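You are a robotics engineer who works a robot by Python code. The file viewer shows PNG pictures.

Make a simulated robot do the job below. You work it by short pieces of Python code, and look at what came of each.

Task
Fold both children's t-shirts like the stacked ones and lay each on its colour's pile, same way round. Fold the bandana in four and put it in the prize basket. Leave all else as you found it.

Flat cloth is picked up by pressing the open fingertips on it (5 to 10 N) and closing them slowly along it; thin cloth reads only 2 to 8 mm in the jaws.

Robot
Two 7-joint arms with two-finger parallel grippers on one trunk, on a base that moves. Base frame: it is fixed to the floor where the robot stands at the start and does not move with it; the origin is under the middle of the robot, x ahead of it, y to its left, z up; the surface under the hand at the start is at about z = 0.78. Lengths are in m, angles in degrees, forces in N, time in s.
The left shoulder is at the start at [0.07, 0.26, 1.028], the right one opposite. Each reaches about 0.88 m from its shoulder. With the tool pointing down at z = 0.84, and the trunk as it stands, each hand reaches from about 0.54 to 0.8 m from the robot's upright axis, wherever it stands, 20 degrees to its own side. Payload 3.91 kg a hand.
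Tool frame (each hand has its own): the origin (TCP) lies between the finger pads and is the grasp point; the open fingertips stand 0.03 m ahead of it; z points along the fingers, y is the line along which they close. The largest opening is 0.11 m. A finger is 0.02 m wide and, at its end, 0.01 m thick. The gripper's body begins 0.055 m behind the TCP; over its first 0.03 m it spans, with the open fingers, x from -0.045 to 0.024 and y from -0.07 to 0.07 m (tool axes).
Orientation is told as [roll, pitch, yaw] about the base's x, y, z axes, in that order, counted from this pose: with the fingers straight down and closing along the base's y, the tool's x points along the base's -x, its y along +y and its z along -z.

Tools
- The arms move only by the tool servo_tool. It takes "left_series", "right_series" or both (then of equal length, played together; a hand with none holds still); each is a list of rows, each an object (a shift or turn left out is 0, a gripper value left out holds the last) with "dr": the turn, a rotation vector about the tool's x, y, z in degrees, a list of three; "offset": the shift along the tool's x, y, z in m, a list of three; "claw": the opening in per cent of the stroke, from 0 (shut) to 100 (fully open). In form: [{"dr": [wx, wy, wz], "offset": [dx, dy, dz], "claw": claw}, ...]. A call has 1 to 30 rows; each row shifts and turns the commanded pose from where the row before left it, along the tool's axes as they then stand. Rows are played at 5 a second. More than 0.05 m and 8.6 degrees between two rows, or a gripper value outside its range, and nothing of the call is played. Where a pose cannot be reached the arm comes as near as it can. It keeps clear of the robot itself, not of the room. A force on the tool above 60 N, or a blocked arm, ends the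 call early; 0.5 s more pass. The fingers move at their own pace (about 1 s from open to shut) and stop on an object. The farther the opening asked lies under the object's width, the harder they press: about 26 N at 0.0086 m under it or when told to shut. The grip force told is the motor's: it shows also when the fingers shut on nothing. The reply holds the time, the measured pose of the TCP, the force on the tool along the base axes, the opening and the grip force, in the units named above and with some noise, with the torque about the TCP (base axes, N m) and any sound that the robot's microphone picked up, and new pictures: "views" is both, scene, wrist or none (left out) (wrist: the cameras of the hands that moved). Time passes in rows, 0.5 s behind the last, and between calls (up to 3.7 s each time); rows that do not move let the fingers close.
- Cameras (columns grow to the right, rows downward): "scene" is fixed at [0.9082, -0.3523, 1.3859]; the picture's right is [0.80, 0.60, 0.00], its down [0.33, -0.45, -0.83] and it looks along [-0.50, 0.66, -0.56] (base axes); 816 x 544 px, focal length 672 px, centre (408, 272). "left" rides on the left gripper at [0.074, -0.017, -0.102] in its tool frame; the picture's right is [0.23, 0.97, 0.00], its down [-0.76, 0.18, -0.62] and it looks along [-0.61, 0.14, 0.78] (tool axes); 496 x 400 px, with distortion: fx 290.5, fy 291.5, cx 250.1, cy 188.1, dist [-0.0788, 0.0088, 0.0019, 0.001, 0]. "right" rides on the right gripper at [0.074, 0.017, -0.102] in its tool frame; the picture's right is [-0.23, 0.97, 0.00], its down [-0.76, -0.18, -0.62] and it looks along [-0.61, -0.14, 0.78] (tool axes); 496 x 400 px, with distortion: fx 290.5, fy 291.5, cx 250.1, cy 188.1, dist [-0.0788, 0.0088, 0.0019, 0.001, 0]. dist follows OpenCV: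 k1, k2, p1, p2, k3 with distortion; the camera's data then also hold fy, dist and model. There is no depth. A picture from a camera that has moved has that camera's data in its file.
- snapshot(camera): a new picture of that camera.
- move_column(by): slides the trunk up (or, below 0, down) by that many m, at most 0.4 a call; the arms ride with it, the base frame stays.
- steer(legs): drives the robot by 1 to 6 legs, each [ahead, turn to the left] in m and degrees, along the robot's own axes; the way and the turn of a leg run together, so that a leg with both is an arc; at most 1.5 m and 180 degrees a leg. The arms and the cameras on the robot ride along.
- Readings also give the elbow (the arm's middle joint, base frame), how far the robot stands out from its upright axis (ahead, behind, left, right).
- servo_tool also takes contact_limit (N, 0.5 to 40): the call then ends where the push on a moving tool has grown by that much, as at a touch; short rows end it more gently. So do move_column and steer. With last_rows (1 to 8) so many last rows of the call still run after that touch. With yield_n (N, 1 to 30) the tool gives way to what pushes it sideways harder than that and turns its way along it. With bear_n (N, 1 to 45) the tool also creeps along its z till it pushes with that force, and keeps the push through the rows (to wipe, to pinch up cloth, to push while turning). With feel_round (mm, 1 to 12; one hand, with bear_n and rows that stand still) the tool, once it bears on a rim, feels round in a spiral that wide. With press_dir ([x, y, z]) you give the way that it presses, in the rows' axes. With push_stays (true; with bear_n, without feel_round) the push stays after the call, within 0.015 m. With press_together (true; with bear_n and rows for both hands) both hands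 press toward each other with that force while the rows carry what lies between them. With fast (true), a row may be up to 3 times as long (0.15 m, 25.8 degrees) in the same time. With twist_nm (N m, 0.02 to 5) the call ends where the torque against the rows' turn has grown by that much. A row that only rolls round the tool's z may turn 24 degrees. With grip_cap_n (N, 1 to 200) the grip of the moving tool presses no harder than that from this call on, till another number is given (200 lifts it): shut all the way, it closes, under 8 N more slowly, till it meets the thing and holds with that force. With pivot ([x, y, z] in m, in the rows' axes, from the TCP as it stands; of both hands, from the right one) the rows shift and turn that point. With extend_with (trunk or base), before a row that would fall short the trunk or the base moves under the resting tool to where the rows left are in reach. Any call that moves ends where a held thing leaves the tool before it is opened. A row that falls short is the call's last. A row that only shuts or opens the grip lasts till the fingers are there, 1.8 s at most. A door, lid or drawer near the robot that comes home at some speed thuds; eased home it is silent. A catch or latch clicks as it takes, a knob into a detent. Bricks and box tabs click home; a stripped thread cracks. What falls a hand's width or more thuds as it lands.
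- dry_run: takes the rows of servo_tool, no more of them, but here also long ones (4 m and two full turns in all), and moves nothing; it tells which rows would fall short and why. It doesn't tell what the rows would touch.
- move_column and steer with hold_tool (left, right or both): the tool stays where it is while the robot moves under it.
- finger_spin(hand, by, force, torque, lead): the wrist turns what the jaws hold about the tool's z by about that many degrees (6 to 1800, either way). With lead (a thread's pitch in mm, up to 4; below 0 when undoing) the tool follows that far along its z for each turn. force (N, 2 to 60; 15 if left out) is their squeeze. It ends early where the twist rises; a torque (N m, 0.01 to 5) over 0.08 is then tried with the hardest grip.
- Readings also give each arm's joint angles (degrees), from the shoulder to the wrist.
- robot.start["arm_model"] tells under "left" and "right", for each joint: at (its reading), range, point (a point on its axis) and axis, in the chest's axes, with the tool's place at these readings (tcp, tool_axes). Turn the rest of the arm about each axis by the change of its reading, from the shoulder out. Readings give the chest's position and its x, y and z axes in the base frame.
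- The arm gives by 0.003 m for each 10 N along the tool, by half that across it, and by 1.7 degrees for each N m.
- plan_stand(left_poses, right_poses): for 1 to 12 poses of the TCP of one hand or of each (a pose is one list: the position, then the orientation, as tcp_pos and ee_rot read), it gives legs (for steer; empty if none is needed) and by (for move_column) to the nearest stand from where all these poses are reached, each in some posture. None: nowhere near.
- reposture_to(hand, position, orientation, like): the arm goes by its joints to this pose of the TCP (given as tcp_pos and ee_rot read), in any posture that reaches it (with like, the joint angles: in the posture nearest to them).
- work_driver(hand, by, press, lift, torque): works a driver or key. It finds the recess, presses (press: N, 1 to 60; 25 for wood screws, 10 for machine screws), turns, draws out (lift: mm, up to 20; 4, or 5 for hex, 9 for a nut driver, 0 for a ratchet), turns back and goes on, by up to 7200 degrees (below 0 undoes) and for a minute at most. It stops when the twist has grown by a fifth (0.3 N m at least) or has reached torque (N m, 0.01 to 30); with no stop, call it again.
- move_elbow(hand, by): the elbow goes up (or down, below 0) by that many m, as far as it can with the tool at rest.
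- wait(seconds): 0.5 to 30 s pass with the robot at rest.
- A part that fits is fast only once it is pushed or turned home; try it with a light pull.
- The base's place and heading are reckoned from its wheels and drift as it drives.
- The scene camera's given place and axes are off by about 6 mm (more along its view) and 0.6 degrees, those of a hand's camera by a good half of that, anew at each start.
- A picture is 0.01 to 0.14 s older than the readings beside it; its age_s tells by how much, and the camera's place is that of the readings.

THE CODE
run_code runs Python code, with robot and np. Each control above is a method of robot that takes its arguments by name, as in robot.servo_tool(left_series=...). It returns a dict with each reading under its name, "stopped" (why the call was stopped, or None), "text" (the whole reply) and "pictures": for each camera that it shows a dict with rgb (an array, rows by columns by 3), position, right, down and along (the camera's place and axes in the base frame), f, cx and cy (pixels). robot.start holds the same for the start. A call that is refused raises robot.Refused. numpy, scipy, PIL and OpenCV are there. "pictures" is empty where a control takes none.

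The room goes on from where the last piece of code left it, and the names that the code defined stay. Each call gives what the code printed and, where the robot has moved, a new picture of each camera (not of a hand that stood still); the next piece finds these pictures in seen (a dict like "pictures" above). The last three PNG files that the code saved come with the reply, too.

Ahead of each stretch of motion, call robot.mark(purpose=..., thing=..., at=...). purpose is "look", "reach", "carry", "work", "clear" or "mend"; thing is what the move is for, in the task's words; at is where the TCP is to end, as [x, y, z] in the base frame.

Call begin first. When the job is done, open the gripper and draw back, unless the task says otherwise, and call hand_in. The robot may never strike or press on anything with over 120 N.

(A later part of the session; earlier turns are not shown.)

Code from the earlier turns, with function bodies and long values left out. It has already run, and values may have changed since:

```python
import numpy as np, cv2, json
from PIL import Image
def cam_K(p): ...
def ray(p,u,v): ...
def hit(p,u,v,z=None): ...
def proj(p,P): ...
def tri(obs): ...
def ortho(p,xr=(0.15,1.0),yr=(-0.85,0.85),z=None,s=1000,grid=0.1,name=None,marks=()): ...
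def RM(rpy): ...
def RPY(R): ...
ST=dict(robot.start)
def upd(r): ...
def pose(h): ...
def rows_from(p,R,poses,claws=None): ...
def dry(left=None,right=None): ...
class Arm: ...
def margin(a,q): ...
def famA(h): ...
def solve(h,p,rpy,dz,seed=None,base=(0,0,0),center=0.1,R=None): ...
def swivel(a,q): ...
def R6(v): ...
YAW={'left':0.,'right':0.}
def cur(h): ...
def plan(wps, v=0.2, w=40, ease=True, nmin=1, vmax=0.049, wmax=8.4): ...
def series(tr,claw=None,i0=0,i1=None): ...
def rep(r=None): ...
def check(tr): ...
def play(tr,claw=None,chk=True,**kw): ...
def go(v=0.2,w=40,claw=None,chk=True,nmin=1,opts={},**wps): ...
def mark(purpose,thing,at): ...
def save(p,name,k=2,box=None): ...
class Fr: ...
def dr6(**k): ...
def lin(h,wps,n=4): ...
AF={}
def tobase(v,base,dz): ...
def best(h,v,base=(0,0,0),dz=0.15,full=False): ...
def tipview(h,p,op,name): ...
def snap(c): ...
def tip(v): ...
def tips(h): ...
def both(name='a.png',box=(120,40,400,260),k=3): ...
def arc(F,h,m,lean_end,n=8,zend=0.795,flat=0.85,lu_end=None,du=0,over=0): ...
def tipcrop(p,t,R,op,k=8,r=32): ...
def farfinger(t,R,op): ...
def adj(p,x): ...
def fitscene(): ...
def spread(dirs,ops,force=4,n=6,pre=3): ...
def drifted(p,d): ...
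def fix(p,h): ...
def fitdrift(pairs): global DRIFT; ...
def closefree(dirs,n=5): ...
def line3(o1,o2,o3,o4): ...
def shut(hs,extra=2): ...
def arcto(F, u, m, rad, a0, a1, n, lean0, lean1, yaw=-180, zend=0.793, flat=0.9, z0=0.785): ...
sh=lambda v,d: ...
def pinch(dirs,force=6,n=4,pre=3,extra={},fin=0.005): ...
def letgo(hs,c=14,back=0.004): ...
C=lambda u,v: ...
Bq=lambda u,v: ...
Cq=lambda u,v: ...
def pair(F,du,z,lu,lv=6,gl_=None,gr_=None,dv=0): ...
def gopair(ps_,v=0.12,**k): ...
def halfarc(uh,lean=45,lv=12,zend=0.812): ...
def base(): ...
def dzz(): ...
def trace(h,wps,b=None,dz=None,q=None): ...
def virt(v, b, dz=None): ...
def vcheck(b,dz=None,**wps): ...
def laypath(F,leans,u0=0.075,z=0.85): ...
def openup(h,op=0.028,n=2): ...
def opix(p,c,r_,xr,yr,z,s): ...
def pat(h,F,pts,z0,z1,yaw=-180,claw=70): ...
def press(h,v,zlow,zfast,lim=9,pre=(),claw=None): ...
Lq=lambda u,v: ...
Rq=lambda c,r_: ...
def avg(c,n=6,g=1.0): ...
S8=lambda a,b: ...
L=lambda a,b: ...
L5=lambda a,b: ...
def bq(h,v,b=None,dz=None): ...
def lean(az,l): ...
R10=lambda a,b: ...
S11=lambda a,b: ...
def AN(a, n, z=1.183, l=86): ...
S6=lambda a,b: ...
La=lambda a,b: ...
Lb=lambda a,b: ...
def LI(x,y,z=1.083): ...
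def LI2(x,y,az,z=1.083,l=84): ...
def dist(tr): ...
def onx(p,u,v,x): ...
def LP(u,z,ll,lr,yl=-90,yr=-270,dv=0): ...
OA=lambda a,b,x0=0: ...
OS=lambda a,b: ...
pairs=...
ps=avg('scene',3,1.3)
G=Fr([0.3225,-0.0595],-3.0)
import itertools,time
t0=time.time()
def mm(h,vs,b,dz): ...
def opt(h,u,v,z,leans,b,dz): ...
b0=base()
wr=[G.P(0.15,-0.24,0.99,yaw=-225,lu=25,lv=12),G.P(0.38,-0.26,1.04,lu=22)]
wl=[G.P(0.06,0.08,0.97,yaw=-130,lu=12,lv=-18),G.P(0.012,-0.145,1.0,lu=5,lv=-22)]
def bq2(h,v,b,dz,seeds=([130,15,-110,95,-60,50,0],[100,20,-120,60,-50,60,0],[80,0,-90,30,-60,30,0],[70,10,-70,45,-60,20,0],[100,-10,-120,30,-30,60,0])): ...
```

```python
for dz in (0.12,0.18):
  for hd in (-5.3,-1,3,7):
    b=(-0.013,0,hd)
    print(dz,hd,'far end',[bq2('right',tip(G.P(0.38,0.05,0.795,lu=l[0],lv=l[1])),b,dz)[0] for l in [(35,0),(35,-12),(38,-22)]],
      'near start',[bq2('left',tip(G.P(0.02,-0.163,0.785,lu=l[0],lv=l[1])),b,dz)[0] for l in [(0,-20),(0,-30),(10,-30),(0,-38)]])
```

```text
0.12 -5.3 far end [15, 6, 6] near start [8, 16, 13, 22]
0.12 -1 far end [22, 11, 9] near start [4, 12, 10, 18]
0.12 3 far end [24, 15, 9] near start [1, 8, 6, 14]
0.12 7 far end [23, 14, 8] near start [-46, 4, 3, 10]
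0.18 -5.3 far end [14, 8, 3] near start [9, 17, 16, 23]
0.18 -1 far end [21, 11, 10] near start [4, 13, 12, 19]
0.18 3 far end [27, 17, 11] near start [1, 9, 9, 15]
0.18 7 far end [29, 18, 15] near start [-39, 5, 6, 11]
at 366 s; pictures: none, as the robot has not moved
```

```python
b=base()
for hd in (-5.3,-9,-12):
    bb=(b[0],b[1],hd)
    print(hd,'far end',[bq2('left',tip(G.P(0.38,-0.05,0.795,lu=l[0],lv=l[1])),bb,0.15)[0] for l in [(35,0),(35,12),(38,22)]],'near start',[bq2('right',tip(G.P(0.02,0.163,0.785,lu=l[0],lv=l[1])),bb,0.15)[0] for l in [(0,20),(0,30)]])
wr=[G.P(0.15,-0.24,0.99,yaw=-225,lu=25,lv=12),G.P(0.37,-0.26,1.04,lu=22)]
wl=[G.P(0.06,0.08,0.97,yaw=-130,lu=12,lv=-18),G.P(0.02,-0.14,1.01,lu=3,lv=-25)]
mark('reach','green t-shirt right sleeve and hem corner',wr[-1])
r=go(v=0.22,w=45,claw={'left':26,'right':26},left=wl,right=wr)
pr_hi=avg('right',3,1.3);pl_hi=avg('left',3,1.3)
r=upd(robot.move_column(by=-0.13)); rep(r)
pr=avg('right',4,1.3);pl=avg('left',4,1.3);ps=avg('scene',3,1.3)
save(pr_hi,'r0.png',2);save(pr,'r.png',2.5);save(pl,'l.png',2)
```

```text
-5.3 far end [7, 2, -20] near start [15, 24]
-9 far end [14, 8, 2] near start [12, 21]
-12 far end [18, 9, 8] near start [9, 18]
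left [   0.335   -0.201    0.88  -183.035    1.681  -24.802] F [-0.2, 1.6, 1.3] op 0.0289 g 0.0 q [96.3, -13.3, -109.0, 104.4, -48.2, -13.3, 26.7]
right [   0.678   -0.338    0.91  -182.842   21.887   -0.801] F [0.8, 0.1, 0.4] op 0.0281 g 0.0 q [101.7, 23.3, -123.9, 69.1, -50.4, 4.5, -42.1]
t 371.1 base [-0.0133, -0.0006, -5.3] chest [-0.0121, -0.0023, 1.1789] stopped None
at 371 s; pictures: scene, right, left, r0.png, r.png, l.png
```

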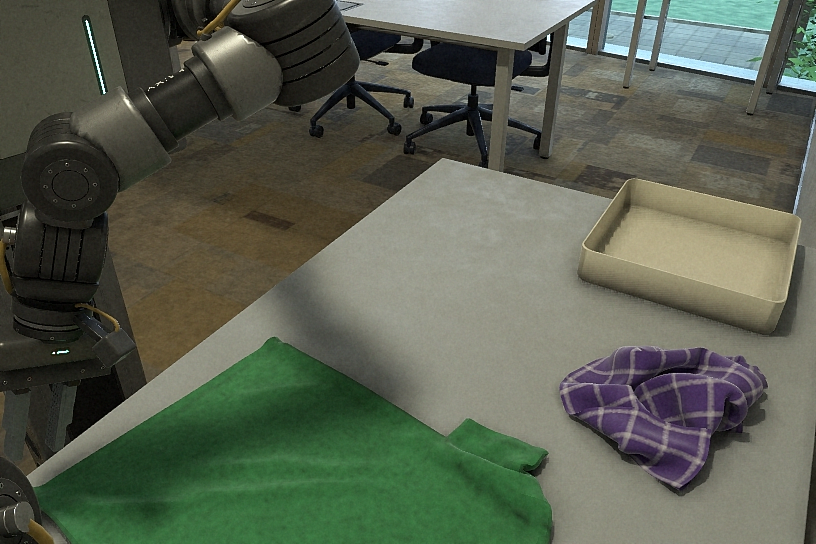

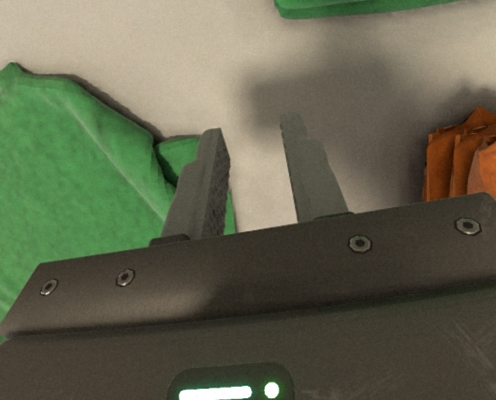

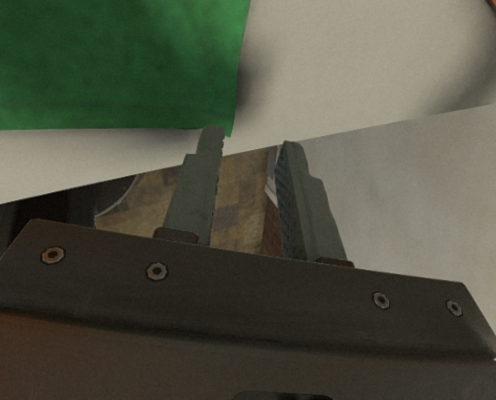

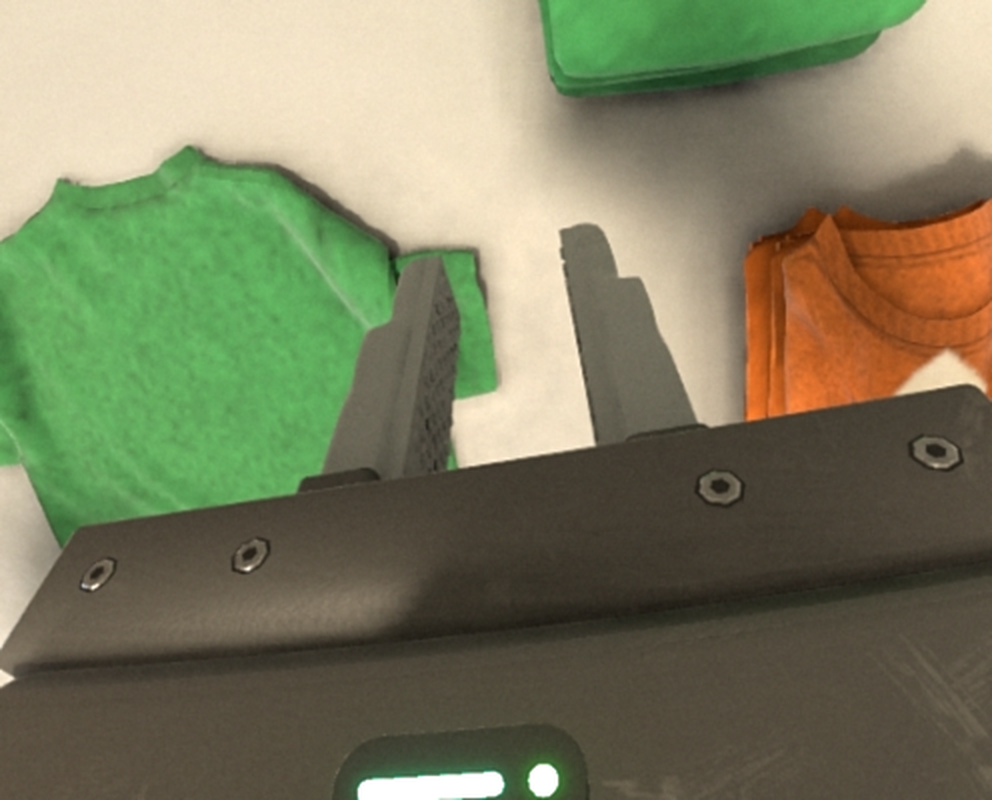

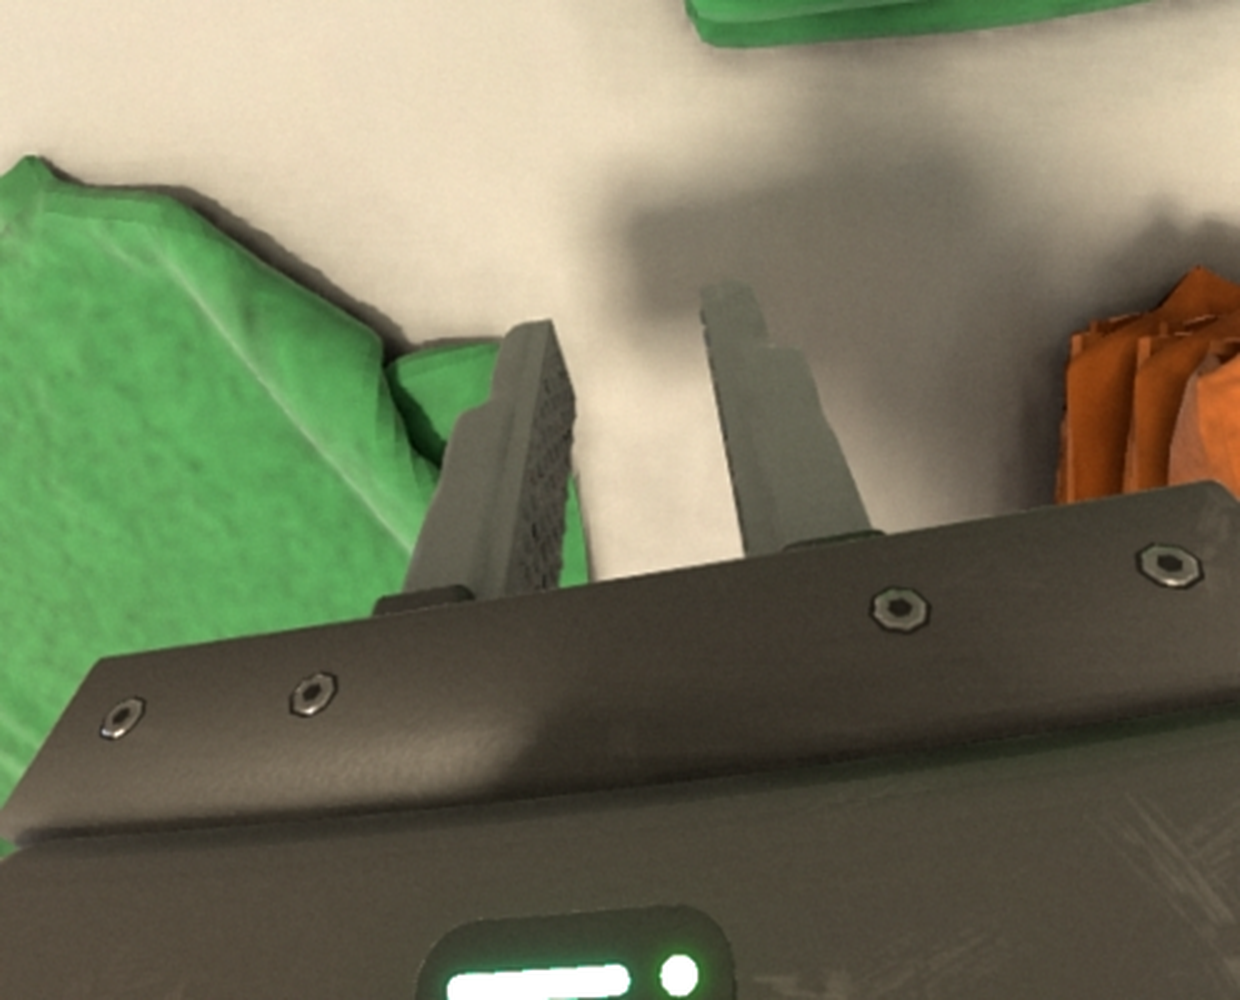

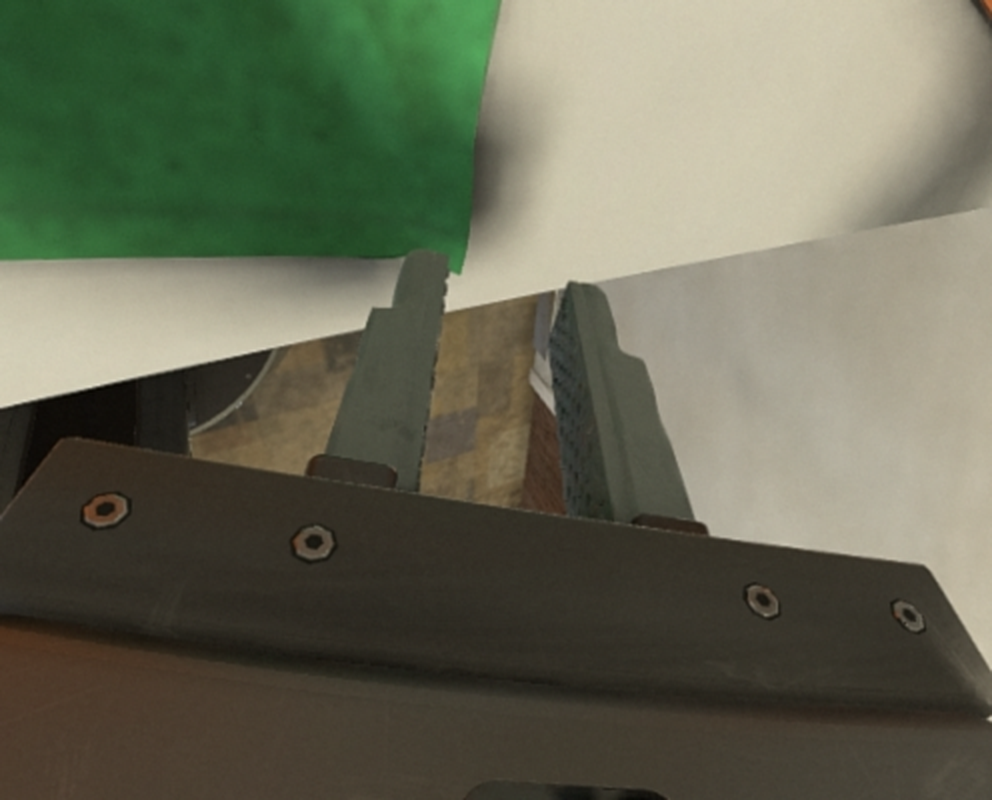

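```python
def forth(p,F,ur,vr,z,s=2000,grid=0.05):
    H=int((ur[1]-ur[0])*s);W=int((vr[1]-vr[0])*s)
    U,V=np.meshgrid(ur[1]-(np.arange(H)+.5)/s,vr[1]-(np.arange(W)+.5)/s,indexing='ij')
    o=np.array(F(0,0));X=np.stack([o[0]+U*F.u[0]+V*F.v[0],o[1]+U*F.u[1]+V*F.v[1],np.full_like(U,z)],-1)
    uv=proj(p,X).astype(np.float32);im=cv2.remap(p['rgb'],uv[...,0],uv[...,1],cv2.INTER_CUBIC);ov=im.copy()
    us=np.arange(np.ceil(ur[0]/grid-1e-6)*grid,ur[1],grid);vs=np.arange(np.ceil(vr[0]/grid-1e-6)*grid,vr[1],grid)
    for u in us: cv2.line(ov,(0,int((ur[1]-u)*s)),(W,int((ur[1]-u)*s)),(0,255,255),1)
    for v in vs: cv2.line(ov,(int((vr[1]-v)*s),0),(int((vr[1]-v)*s),H),(0,255,255),1)
    im=cv2.addWeighted(im,0.65,ov,0.35,0)
    for u in us: cv2.putText(im,f'{u:.2f}',(2,int((ur[1]-u)*s)-2),0,0.45,(255,0,0),1)
    for v in vs: cv2.putText(im,f'{v:.2f}',(int((vr[1]-v)*s)+2,12),0,0.45,(255,0,0),1)
    return im
def show(name,*ims):
    H=max(i.shape[0] for i in ims);Image.fromarray(np.hstack([np.pad(i,((0,H-i.shape[0]),(0,6),(0,0))) for i in ims])).save(name)
show('o.png',forth(pr_hi,G,(0.2,0.53),(-0.32,0.2),0.787,1800),forth(pr,G,(0.2,0.53),(-0.32,0.0),0.787,1800))
show('o2.png',forth(pl,G,(-0.05,0.15),(-0.24,0.0),0.787,2500),forth(pl_hi,G,(-0.05,0.15),(-0.24,0.0),0.787,2500),forth(ps,G,(-0.05,0.15),(-0.24,0.0),0.787,2500))
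```

```text
at 371 s; pictures: o.png, o2.png
```

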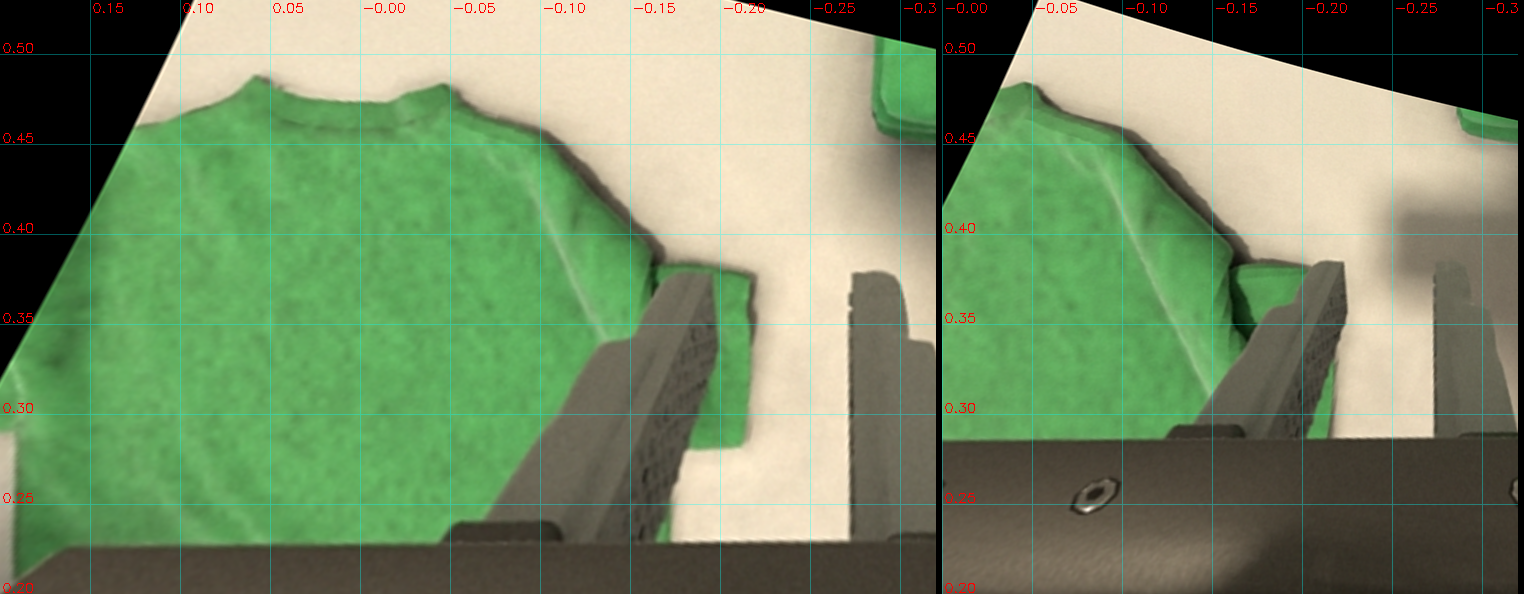

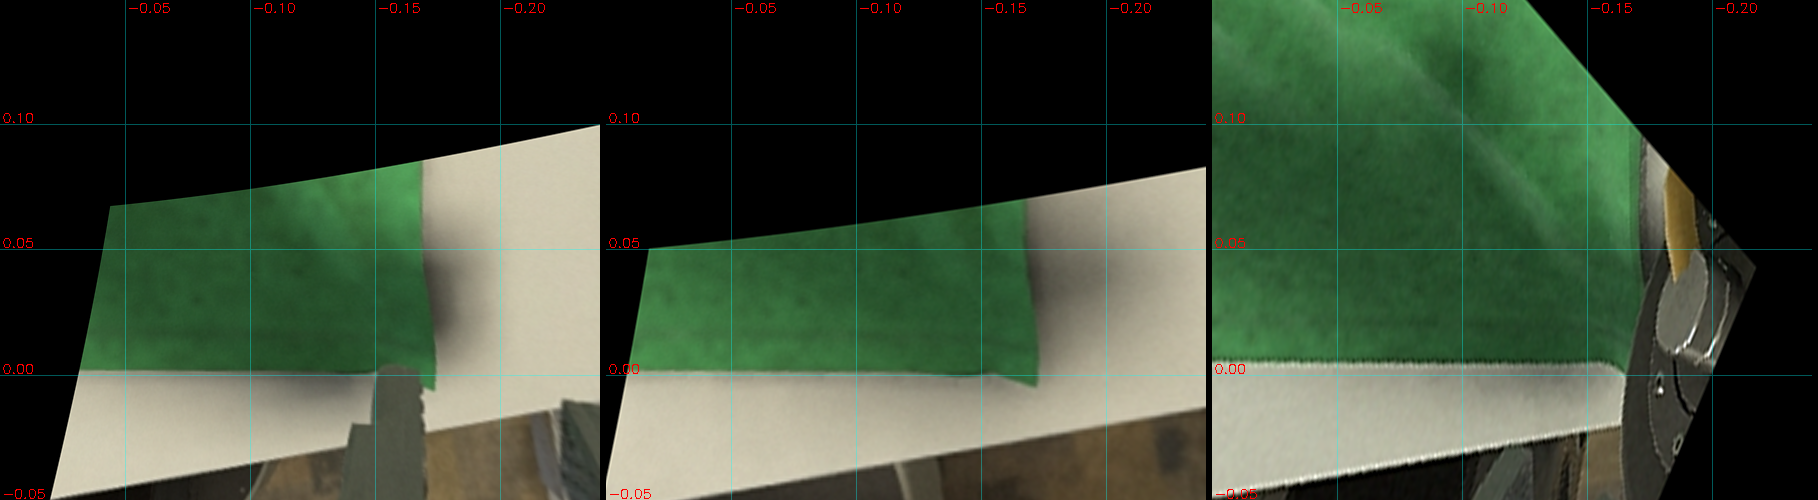

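```python
for hd in (-5.3,-9,-12,-15):
    bb=(b[0],b[1],hd)
    print(hd,'near L',[(l,bq2('left',tip(G.P(0.022,-0.152,0.785,lu=l[0],lv=l[1])),bb,0.15)[0]) for l in [(0,0),(0,-6),(0,-12),(-8,-6)]],
    'far R',[(l,bq2('right',tip(G.P(0.366,-0.2,0.785,lu=l[0],lv=l[1])),bb,0.15)[0]) for l in [(0,0),(8,0),(14,0)]])
for hd in (-5.3,-2,1):
    bb=(b[0],b[1],hd)
    print(hd,'far end',[bq2('right',tip(G.P(0.35,0.045,0.795,lu=l[0],lv=l[1])),bb,0.15)[0] for l in [(25,-12),(28,-22),(32,-30)]],
      'near R start (left fold)',[bq2('right',tip(G.P(0.022,0.155,0.785,lu=0,lv=l)),bb,0.15)[0] for l in (0,6,12)],
      'far L start',[bq2('left',tip(G.P(0.38,0.215,0.785,lu=l,lv=0)),bb,0.15)[0] for l in (0,8,14,20)])
```

```text
-5.3 near L [((0, 0), -24), ((0, -6), -4), ((0, -12), 3), ((-8, -6), 1)] far R [((0, 0), -12), ((8, 0), 23), ((14, 0), 28)]
-9 near L [((0, 0), -9), ((0, -6), 2), ((0, -12), 7), ((-8, -6), 3)] far R [((0, 0), -28), ((8, 0), 7), ((14, 0), 28)]
-12 near L [((0, 0), 1), ((0, -6), 5), ((0, -12), 10), ((-8, -6), 7)] far R [((0, 0), -39), ((8, 0), -4), ((14, 0), 21)]
-15 near L [((0, 0), 2), ((0, -6), 8), ((0, -12), 12), ((-8, -6), 10)] far R [((0, 0), -53), ((8, 0), -19), ((14, 0), 7)]
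-5.3 far end [6, 4, 2] near R start (left fold) [1, 4, 10] far L start [-10, 24, 27, 29]
-2 far end [5, 8, 6] near R start (left fold) [2, 7, 13] far L start [-24, 10, 27, 29]
1 far end [11, 7, 9] near R start (left fold) [5, 10, 15] far L start [-42, 1, 20, 27]
at 371 s; pictures: none, as the robot has not moved
```

```python
def pinch2(dirs,force=6,n=4,pre=3,fin=0.005):
    # like pinch, but the drift runs along the closing line, so the inner finger stays put even when leaned
    kw={}
    for h,d in dirs.items():
        t,R=pose(h);op=ST[h+'_opening'];c0=op/0.0011;s_=np.zeros(3)
        if d is not None: s_=np.array([0,1.,0])*np.sign(R[:2,1]@d)*(op-fin)/2*np.linalg.norm(d)
        cs=list(np.linspace(c0,12,n)[1:])+[0];ce=np.r_[c0,np.maximum(cs,fin/0.0011)];f=-np.diff(ce)/(ce[0]-ce[-1])
        f=np.r_[f,0]*0.6+np.r_[0,f]*0.4
        rows=[{}]*pre
        for i in range(len(f)):
            row={'offset':[float(x) for x in s_*f[i]]}
            if i>0: row['claw']=float(cs[i-1])
            rows=rows+[row]
        kw[h+'_series']=rows+[{}]*2
    return upd(robot.servo_tool(bear_n=force,**kw))
gl=G.P(0.020,-0.171+0.003+0.014,0.7915,lv=-12);gr=G.P(0.364,-0.218+0.004+0.014,0.7895,lu=7)
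wl=[tip(sh(gl,[0,0.004,0.03])),tip(gl)];wr=[tip(sh(gr,[0,0,0.03])),tip(gr)]
mark('reach','green t-shirt right sleeve and hem corner',wr[-1])
r=go(v=0.1,w=25,left=wl,right=wr)
pr=avg('right',1,1.3);pl=avg('left',1,1.3);show('a.png',np.array(Image.fromarray(pl['rgb'][:260,100:400]).resize((900,780))),np.array(Image.fromarray(pr['rgb'][:260,100:400]).resize((900,780))))
r=pinch2({'left':G.v,'right':G.v},pre=4); rep(r)
pr=avg('right',1,1.3);pl=avg('left',1,1.3);show('b.png',np.array(Image.fromarray(pl['rgb'][:260,100:400]).resize((900,780))),np.array(Image.fromarray(pr['rgb'][:260,100:400]).resize((900,780))))
print(np.round(G.inv(tips('left')),3),tips('left')[2],np.round(G.inv(tips('right')),3),tips('right')[2])
```

```text
left [   0.334   -0.199    0.814 -183.211   -0.588  -12.286] F [0.0, -0.5, 5.9] op 0.0036 g 3.6 q [88.7, -20.2, -111.8, 89.8, -57.2, -5.7, 21.3]
right [   0.674   -0.267    0.814 -183.119    7.173   -0.69 ] F [0.7, -1.0, 5.7] op 0.0051 g 6.2 q [88.3, 3.6, -128.0, 38.0, -57.1, 23.0, -47.9]
t 375.4 base [-0.0133, -0.0006, -5.3] chest [-0.0127, -0.002, 1.1794] stopped None
  > left joints allow a turn about the tool's z of: [200.0, -160.0]
  > right joints allow a turn about the tool's z of: [250.0, -140.0]
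[ 0.019 -0.145] 0.7843886774106961 [ 0.365 -0.189] 0.7845369669504512
at 375 s; pictures: scene, right, left, a.png, b.png
```

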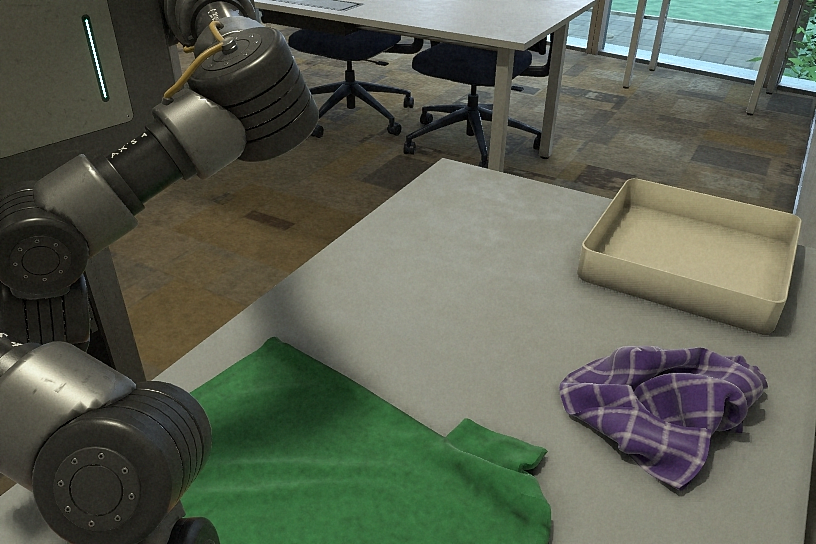

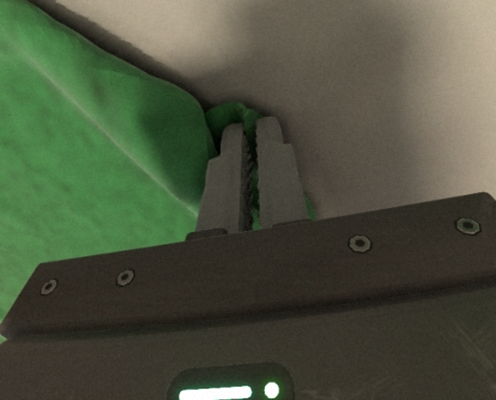

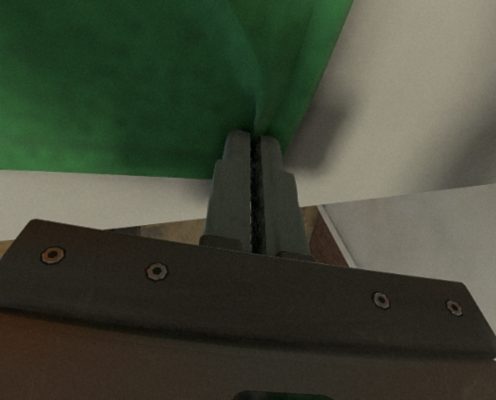

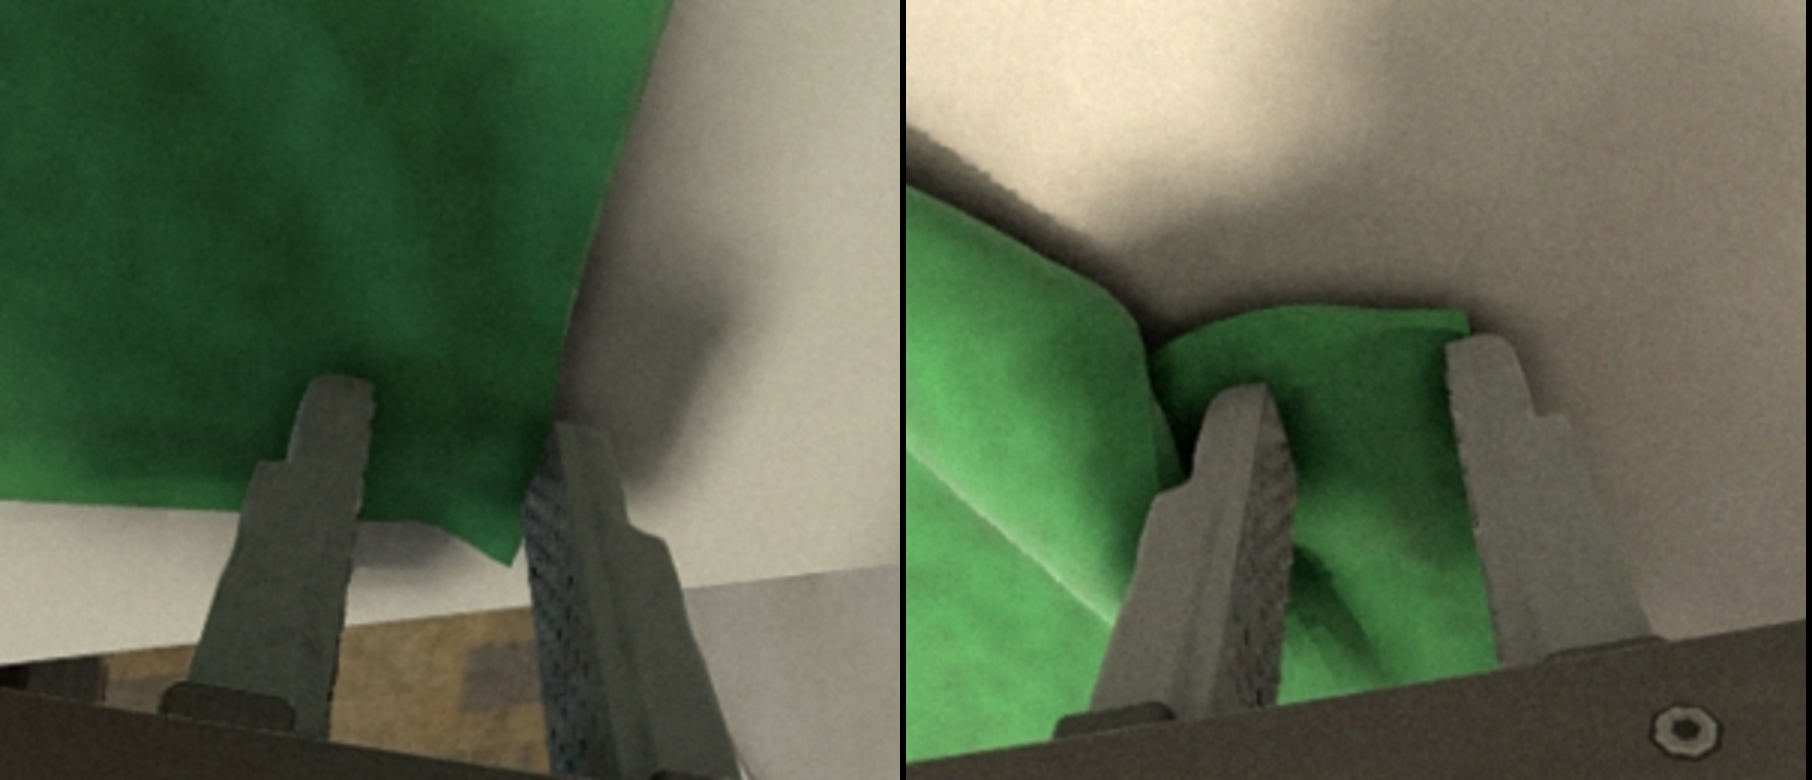

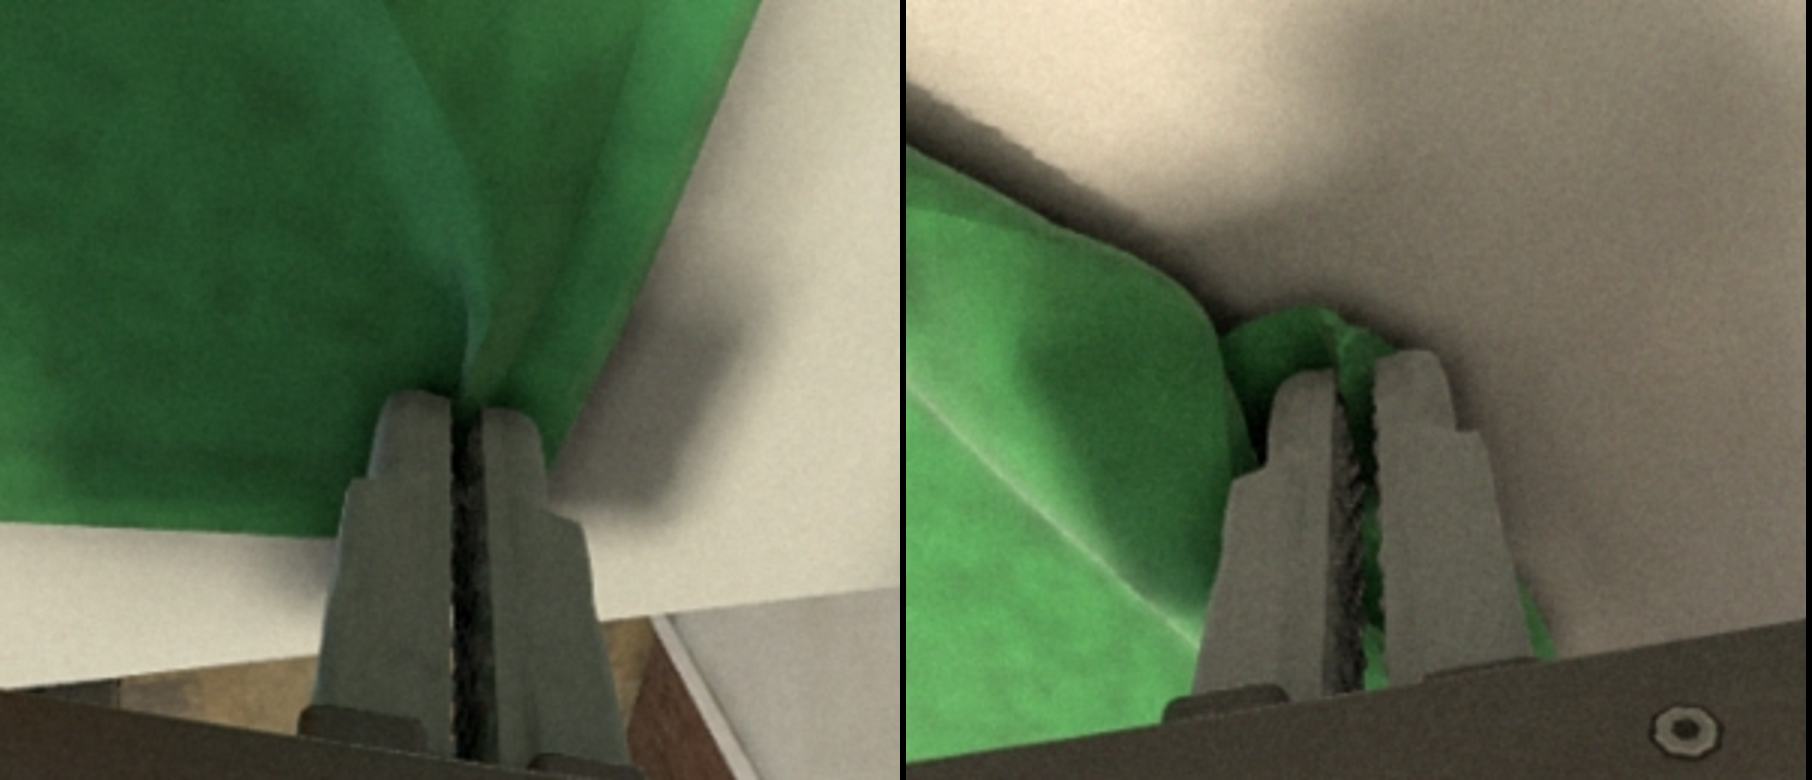

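```python
wl=[tip(G.P(0.019,-0.142,0.797,lv=-15)),tip(G.P(0.019,-0.134,0.808,lv=-18)),tip(G.P(0.019,-0.12,0.816,lv=-22))]
wr=[tip(G.P(0.355,-0.222,0.81,lu=10)),tip(G.P(0.345,-0.215,0.86,lu=14,lv=0)),tip(G.P(0.345,-0.16,0.905,lu=20,lv=-5))]
mark('work','green t-shirt right side',G.P(0.345,0.036,0.82))
r=go(v=0.09,w=20,left=wl,right=wr); rep(r)
pr=avg('right',2,1.3);pl=avg('left',2,1.3);save(pr,'r.png',2);save(pl,'l.png',2)
```

```text
left [   0.336   -0.168    0.841 -182.781   -1.16   -21.769] F [-0.1, 1.5, 0.8] op 0.0019 g 26.0 q [89.0, -8.9, -108.7, 104.5, -51.9, -14.1, 21.6]
right [   0.65    -0.234    0.93  -183.008   19.537   -6.025] F [0.3, 0.4, 0.0] op 0.0049 g 5.5 q [102.5, 13.1, -116.6, 74.4, -64.6, -1.7, -29.7]
t 378.1 base [-0.0134, -0.0006, -5.3] chest [-0.0117, -0.0025, 1.1793] stopped None
  > left joints allow a turn about the tool's z of: [200.0, -160.0]
  > right joints allow a turn about the tool's z of: [210.0, -160.0]
at 379 s; pictures: scene, right, left, r.png, l.png
```

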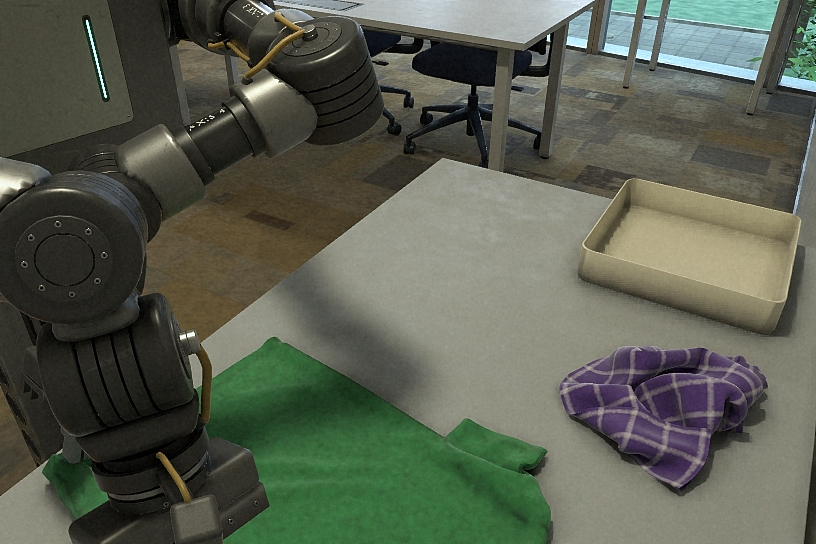

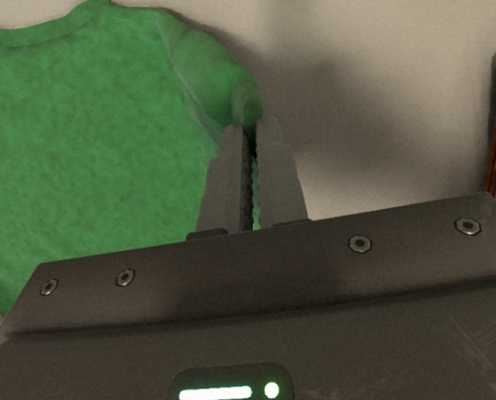

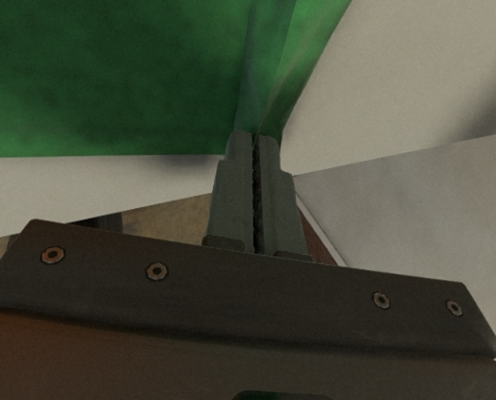

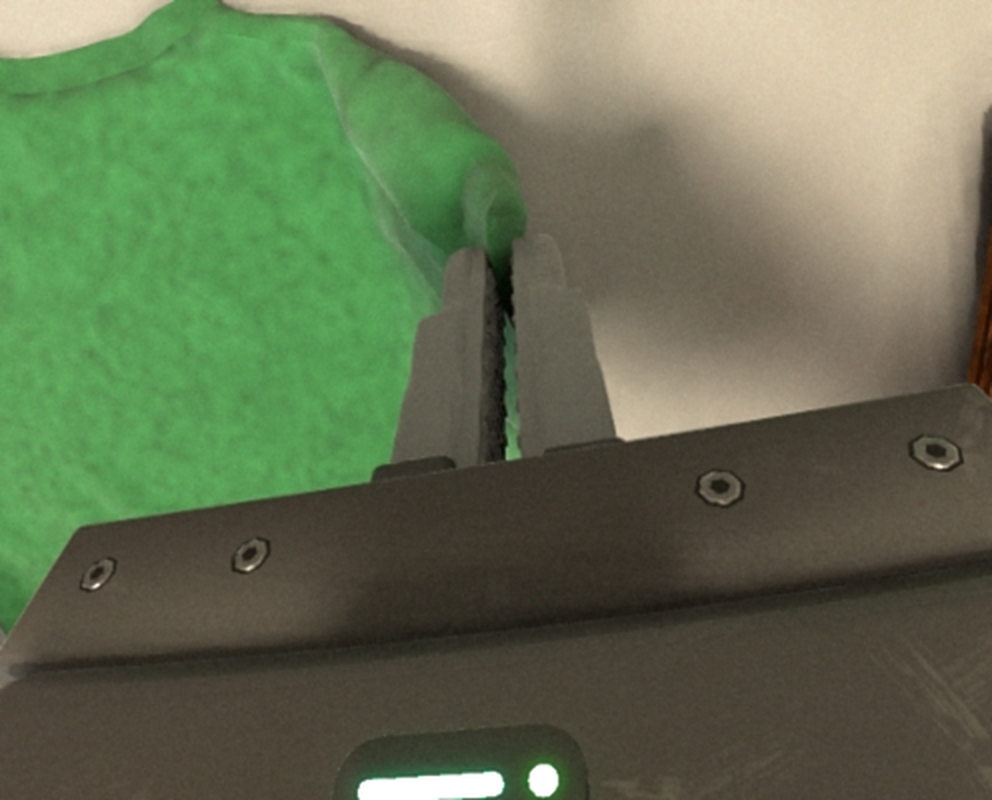

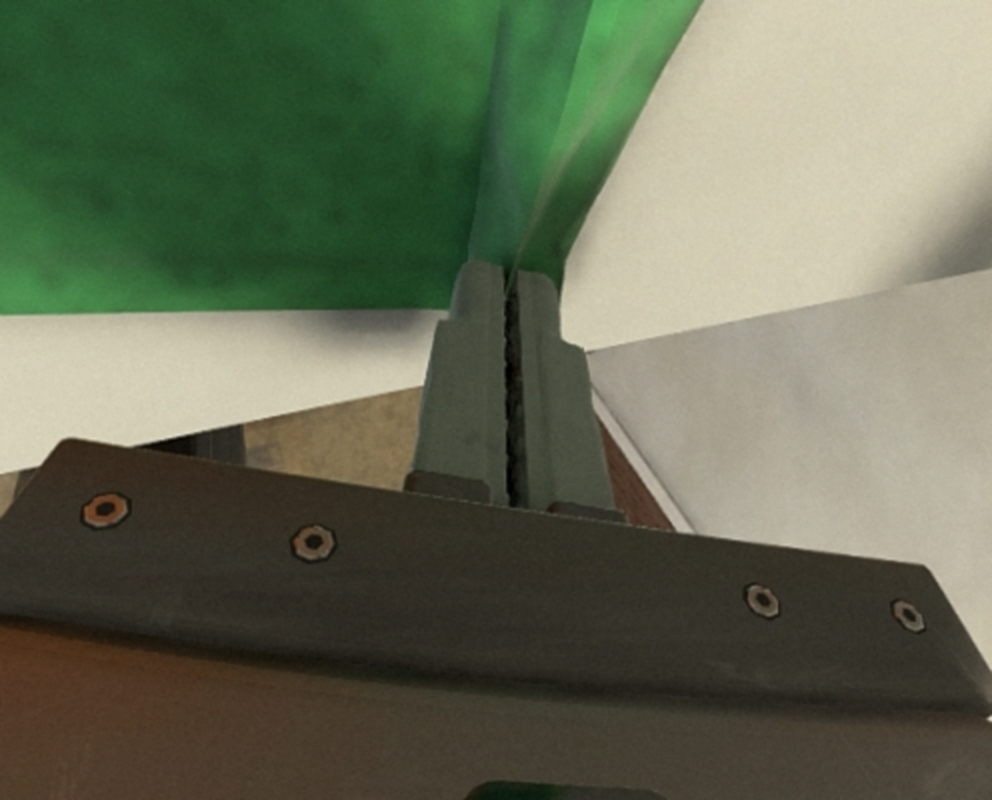

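```python
ps=avg('scene',4,1.6); save(ps,'s.png',8,(0,400,150,544))
show('o.png',forth(pr,G,(0.25,0.53),(-0.25,0.1),0.787,2000),forth(pl,G,(-0.05,0.15),(-0.24,0.0),0.787,2500))
```

```text
at 379 s; pictures: s.png, o.png
```

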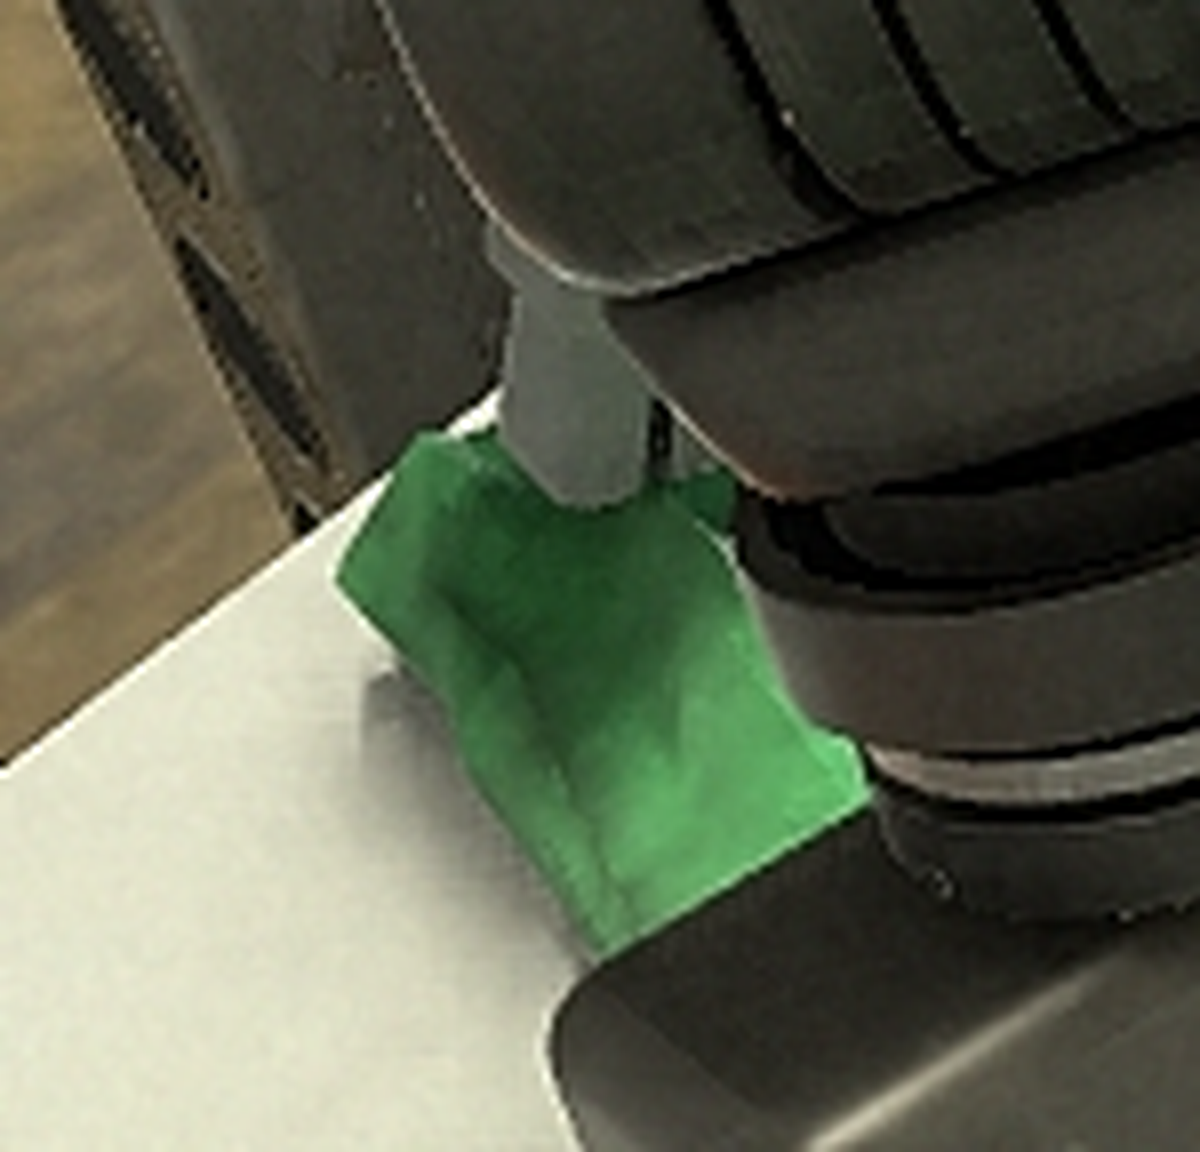

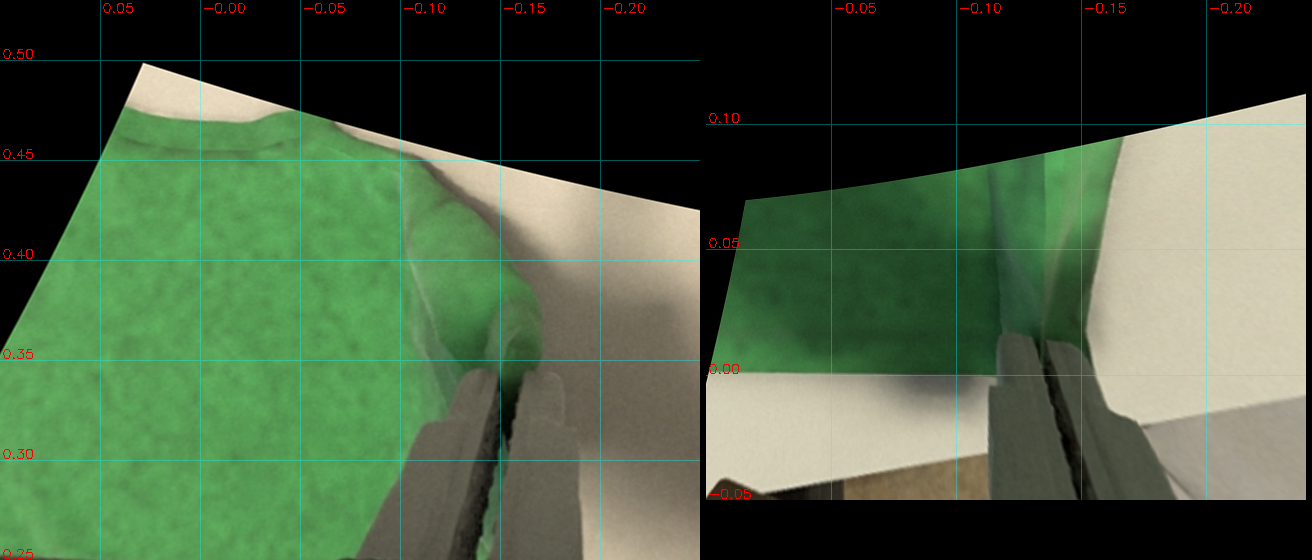

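```python
for hd in (-5.3,-10,-13,-16):
    bb=(b[0],b[1],hd)
    print(hd,[[bq2('left',tip(G.P(u,-0.152,0.785,lv=l)),bb,0.15)[0] for l in (0,-3)] for u in (0.02,0.04,0.06)],bq2('right',cur('right'),bb,0.15)[0],
       'yaw-90',bq2('left',tip(G.P(0.02,-0.152,0.785,yaw=-90,lv=-15)),bb,0.15)[0])
```

```text
-5.3 [[-24, -14], [-23, -13], [-22, -12]] 22 yaw-90 6
-10 [[-5, 1], [-3, 1], [1, 1]] 22 yaw-90 10
-13 [[1, 3], [1, 4], [2, 5]] 23 yaw-90 13
-16 [[3, 6], [4, 7], [5, 8]] 18 yaw-90 16
at 379 s; pictures: none, as the robot has not moved
```

```python
mark('mend','green t-shirt hem corner',G.P(0.02,-0.155,0.815))
r=go(v=0.08,w=20,left=[tip(G.P(0.019,-0.137,0.803,lv=-16)),tip(G.P(0.019,-0.148,0.791,lv=-13))])
r=upd(robot.servo_tool(left_series=[{'claw':14,'offset':[0,0,-0.002]},{'offset':[0,0,-0.006]},{'claw':26,'offset':[0,0,-0.014]},{'offset':[0,0,-0.014]}]))
r=upd(robot.steer(legs=[[0,-8.7]],hold_tool='right'));YAW['left']-=8.7; rep(r)
pl=avg('left',3,1.3);ps=avg('scene',3,1.6); save(ps,'s.png',8,(0,400,150,544))
show('o.png',forth(pl,G,(-0.05,0.15),(-0.24,0.0),0.787,3500))
```

```text
left [   0.3     -0.245    0.855 -192.      -2.724  -12.814] F [0.1, 0.8, 0.4] op 0.0286 g 0.1 q [93.2, -18.1, -107.5, 95.1, -59.4, -4.2, 24.8]
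right [   0.648   -0.236    0.929 -183.291   19.512   -6.025] F [0.7, -0.2, -0.1] op 0.0049 g 5.9 q [100.3, -1.1, -116.7, 59.0, -63.0, 3.8, -37.4]
t 383.4 base [-0.01, -0.0002, -14.1] chest [-0.0115, -0.0022, 1.1797] stopped None
at 384 s; pictures: scene, left, s.png, o.png
```

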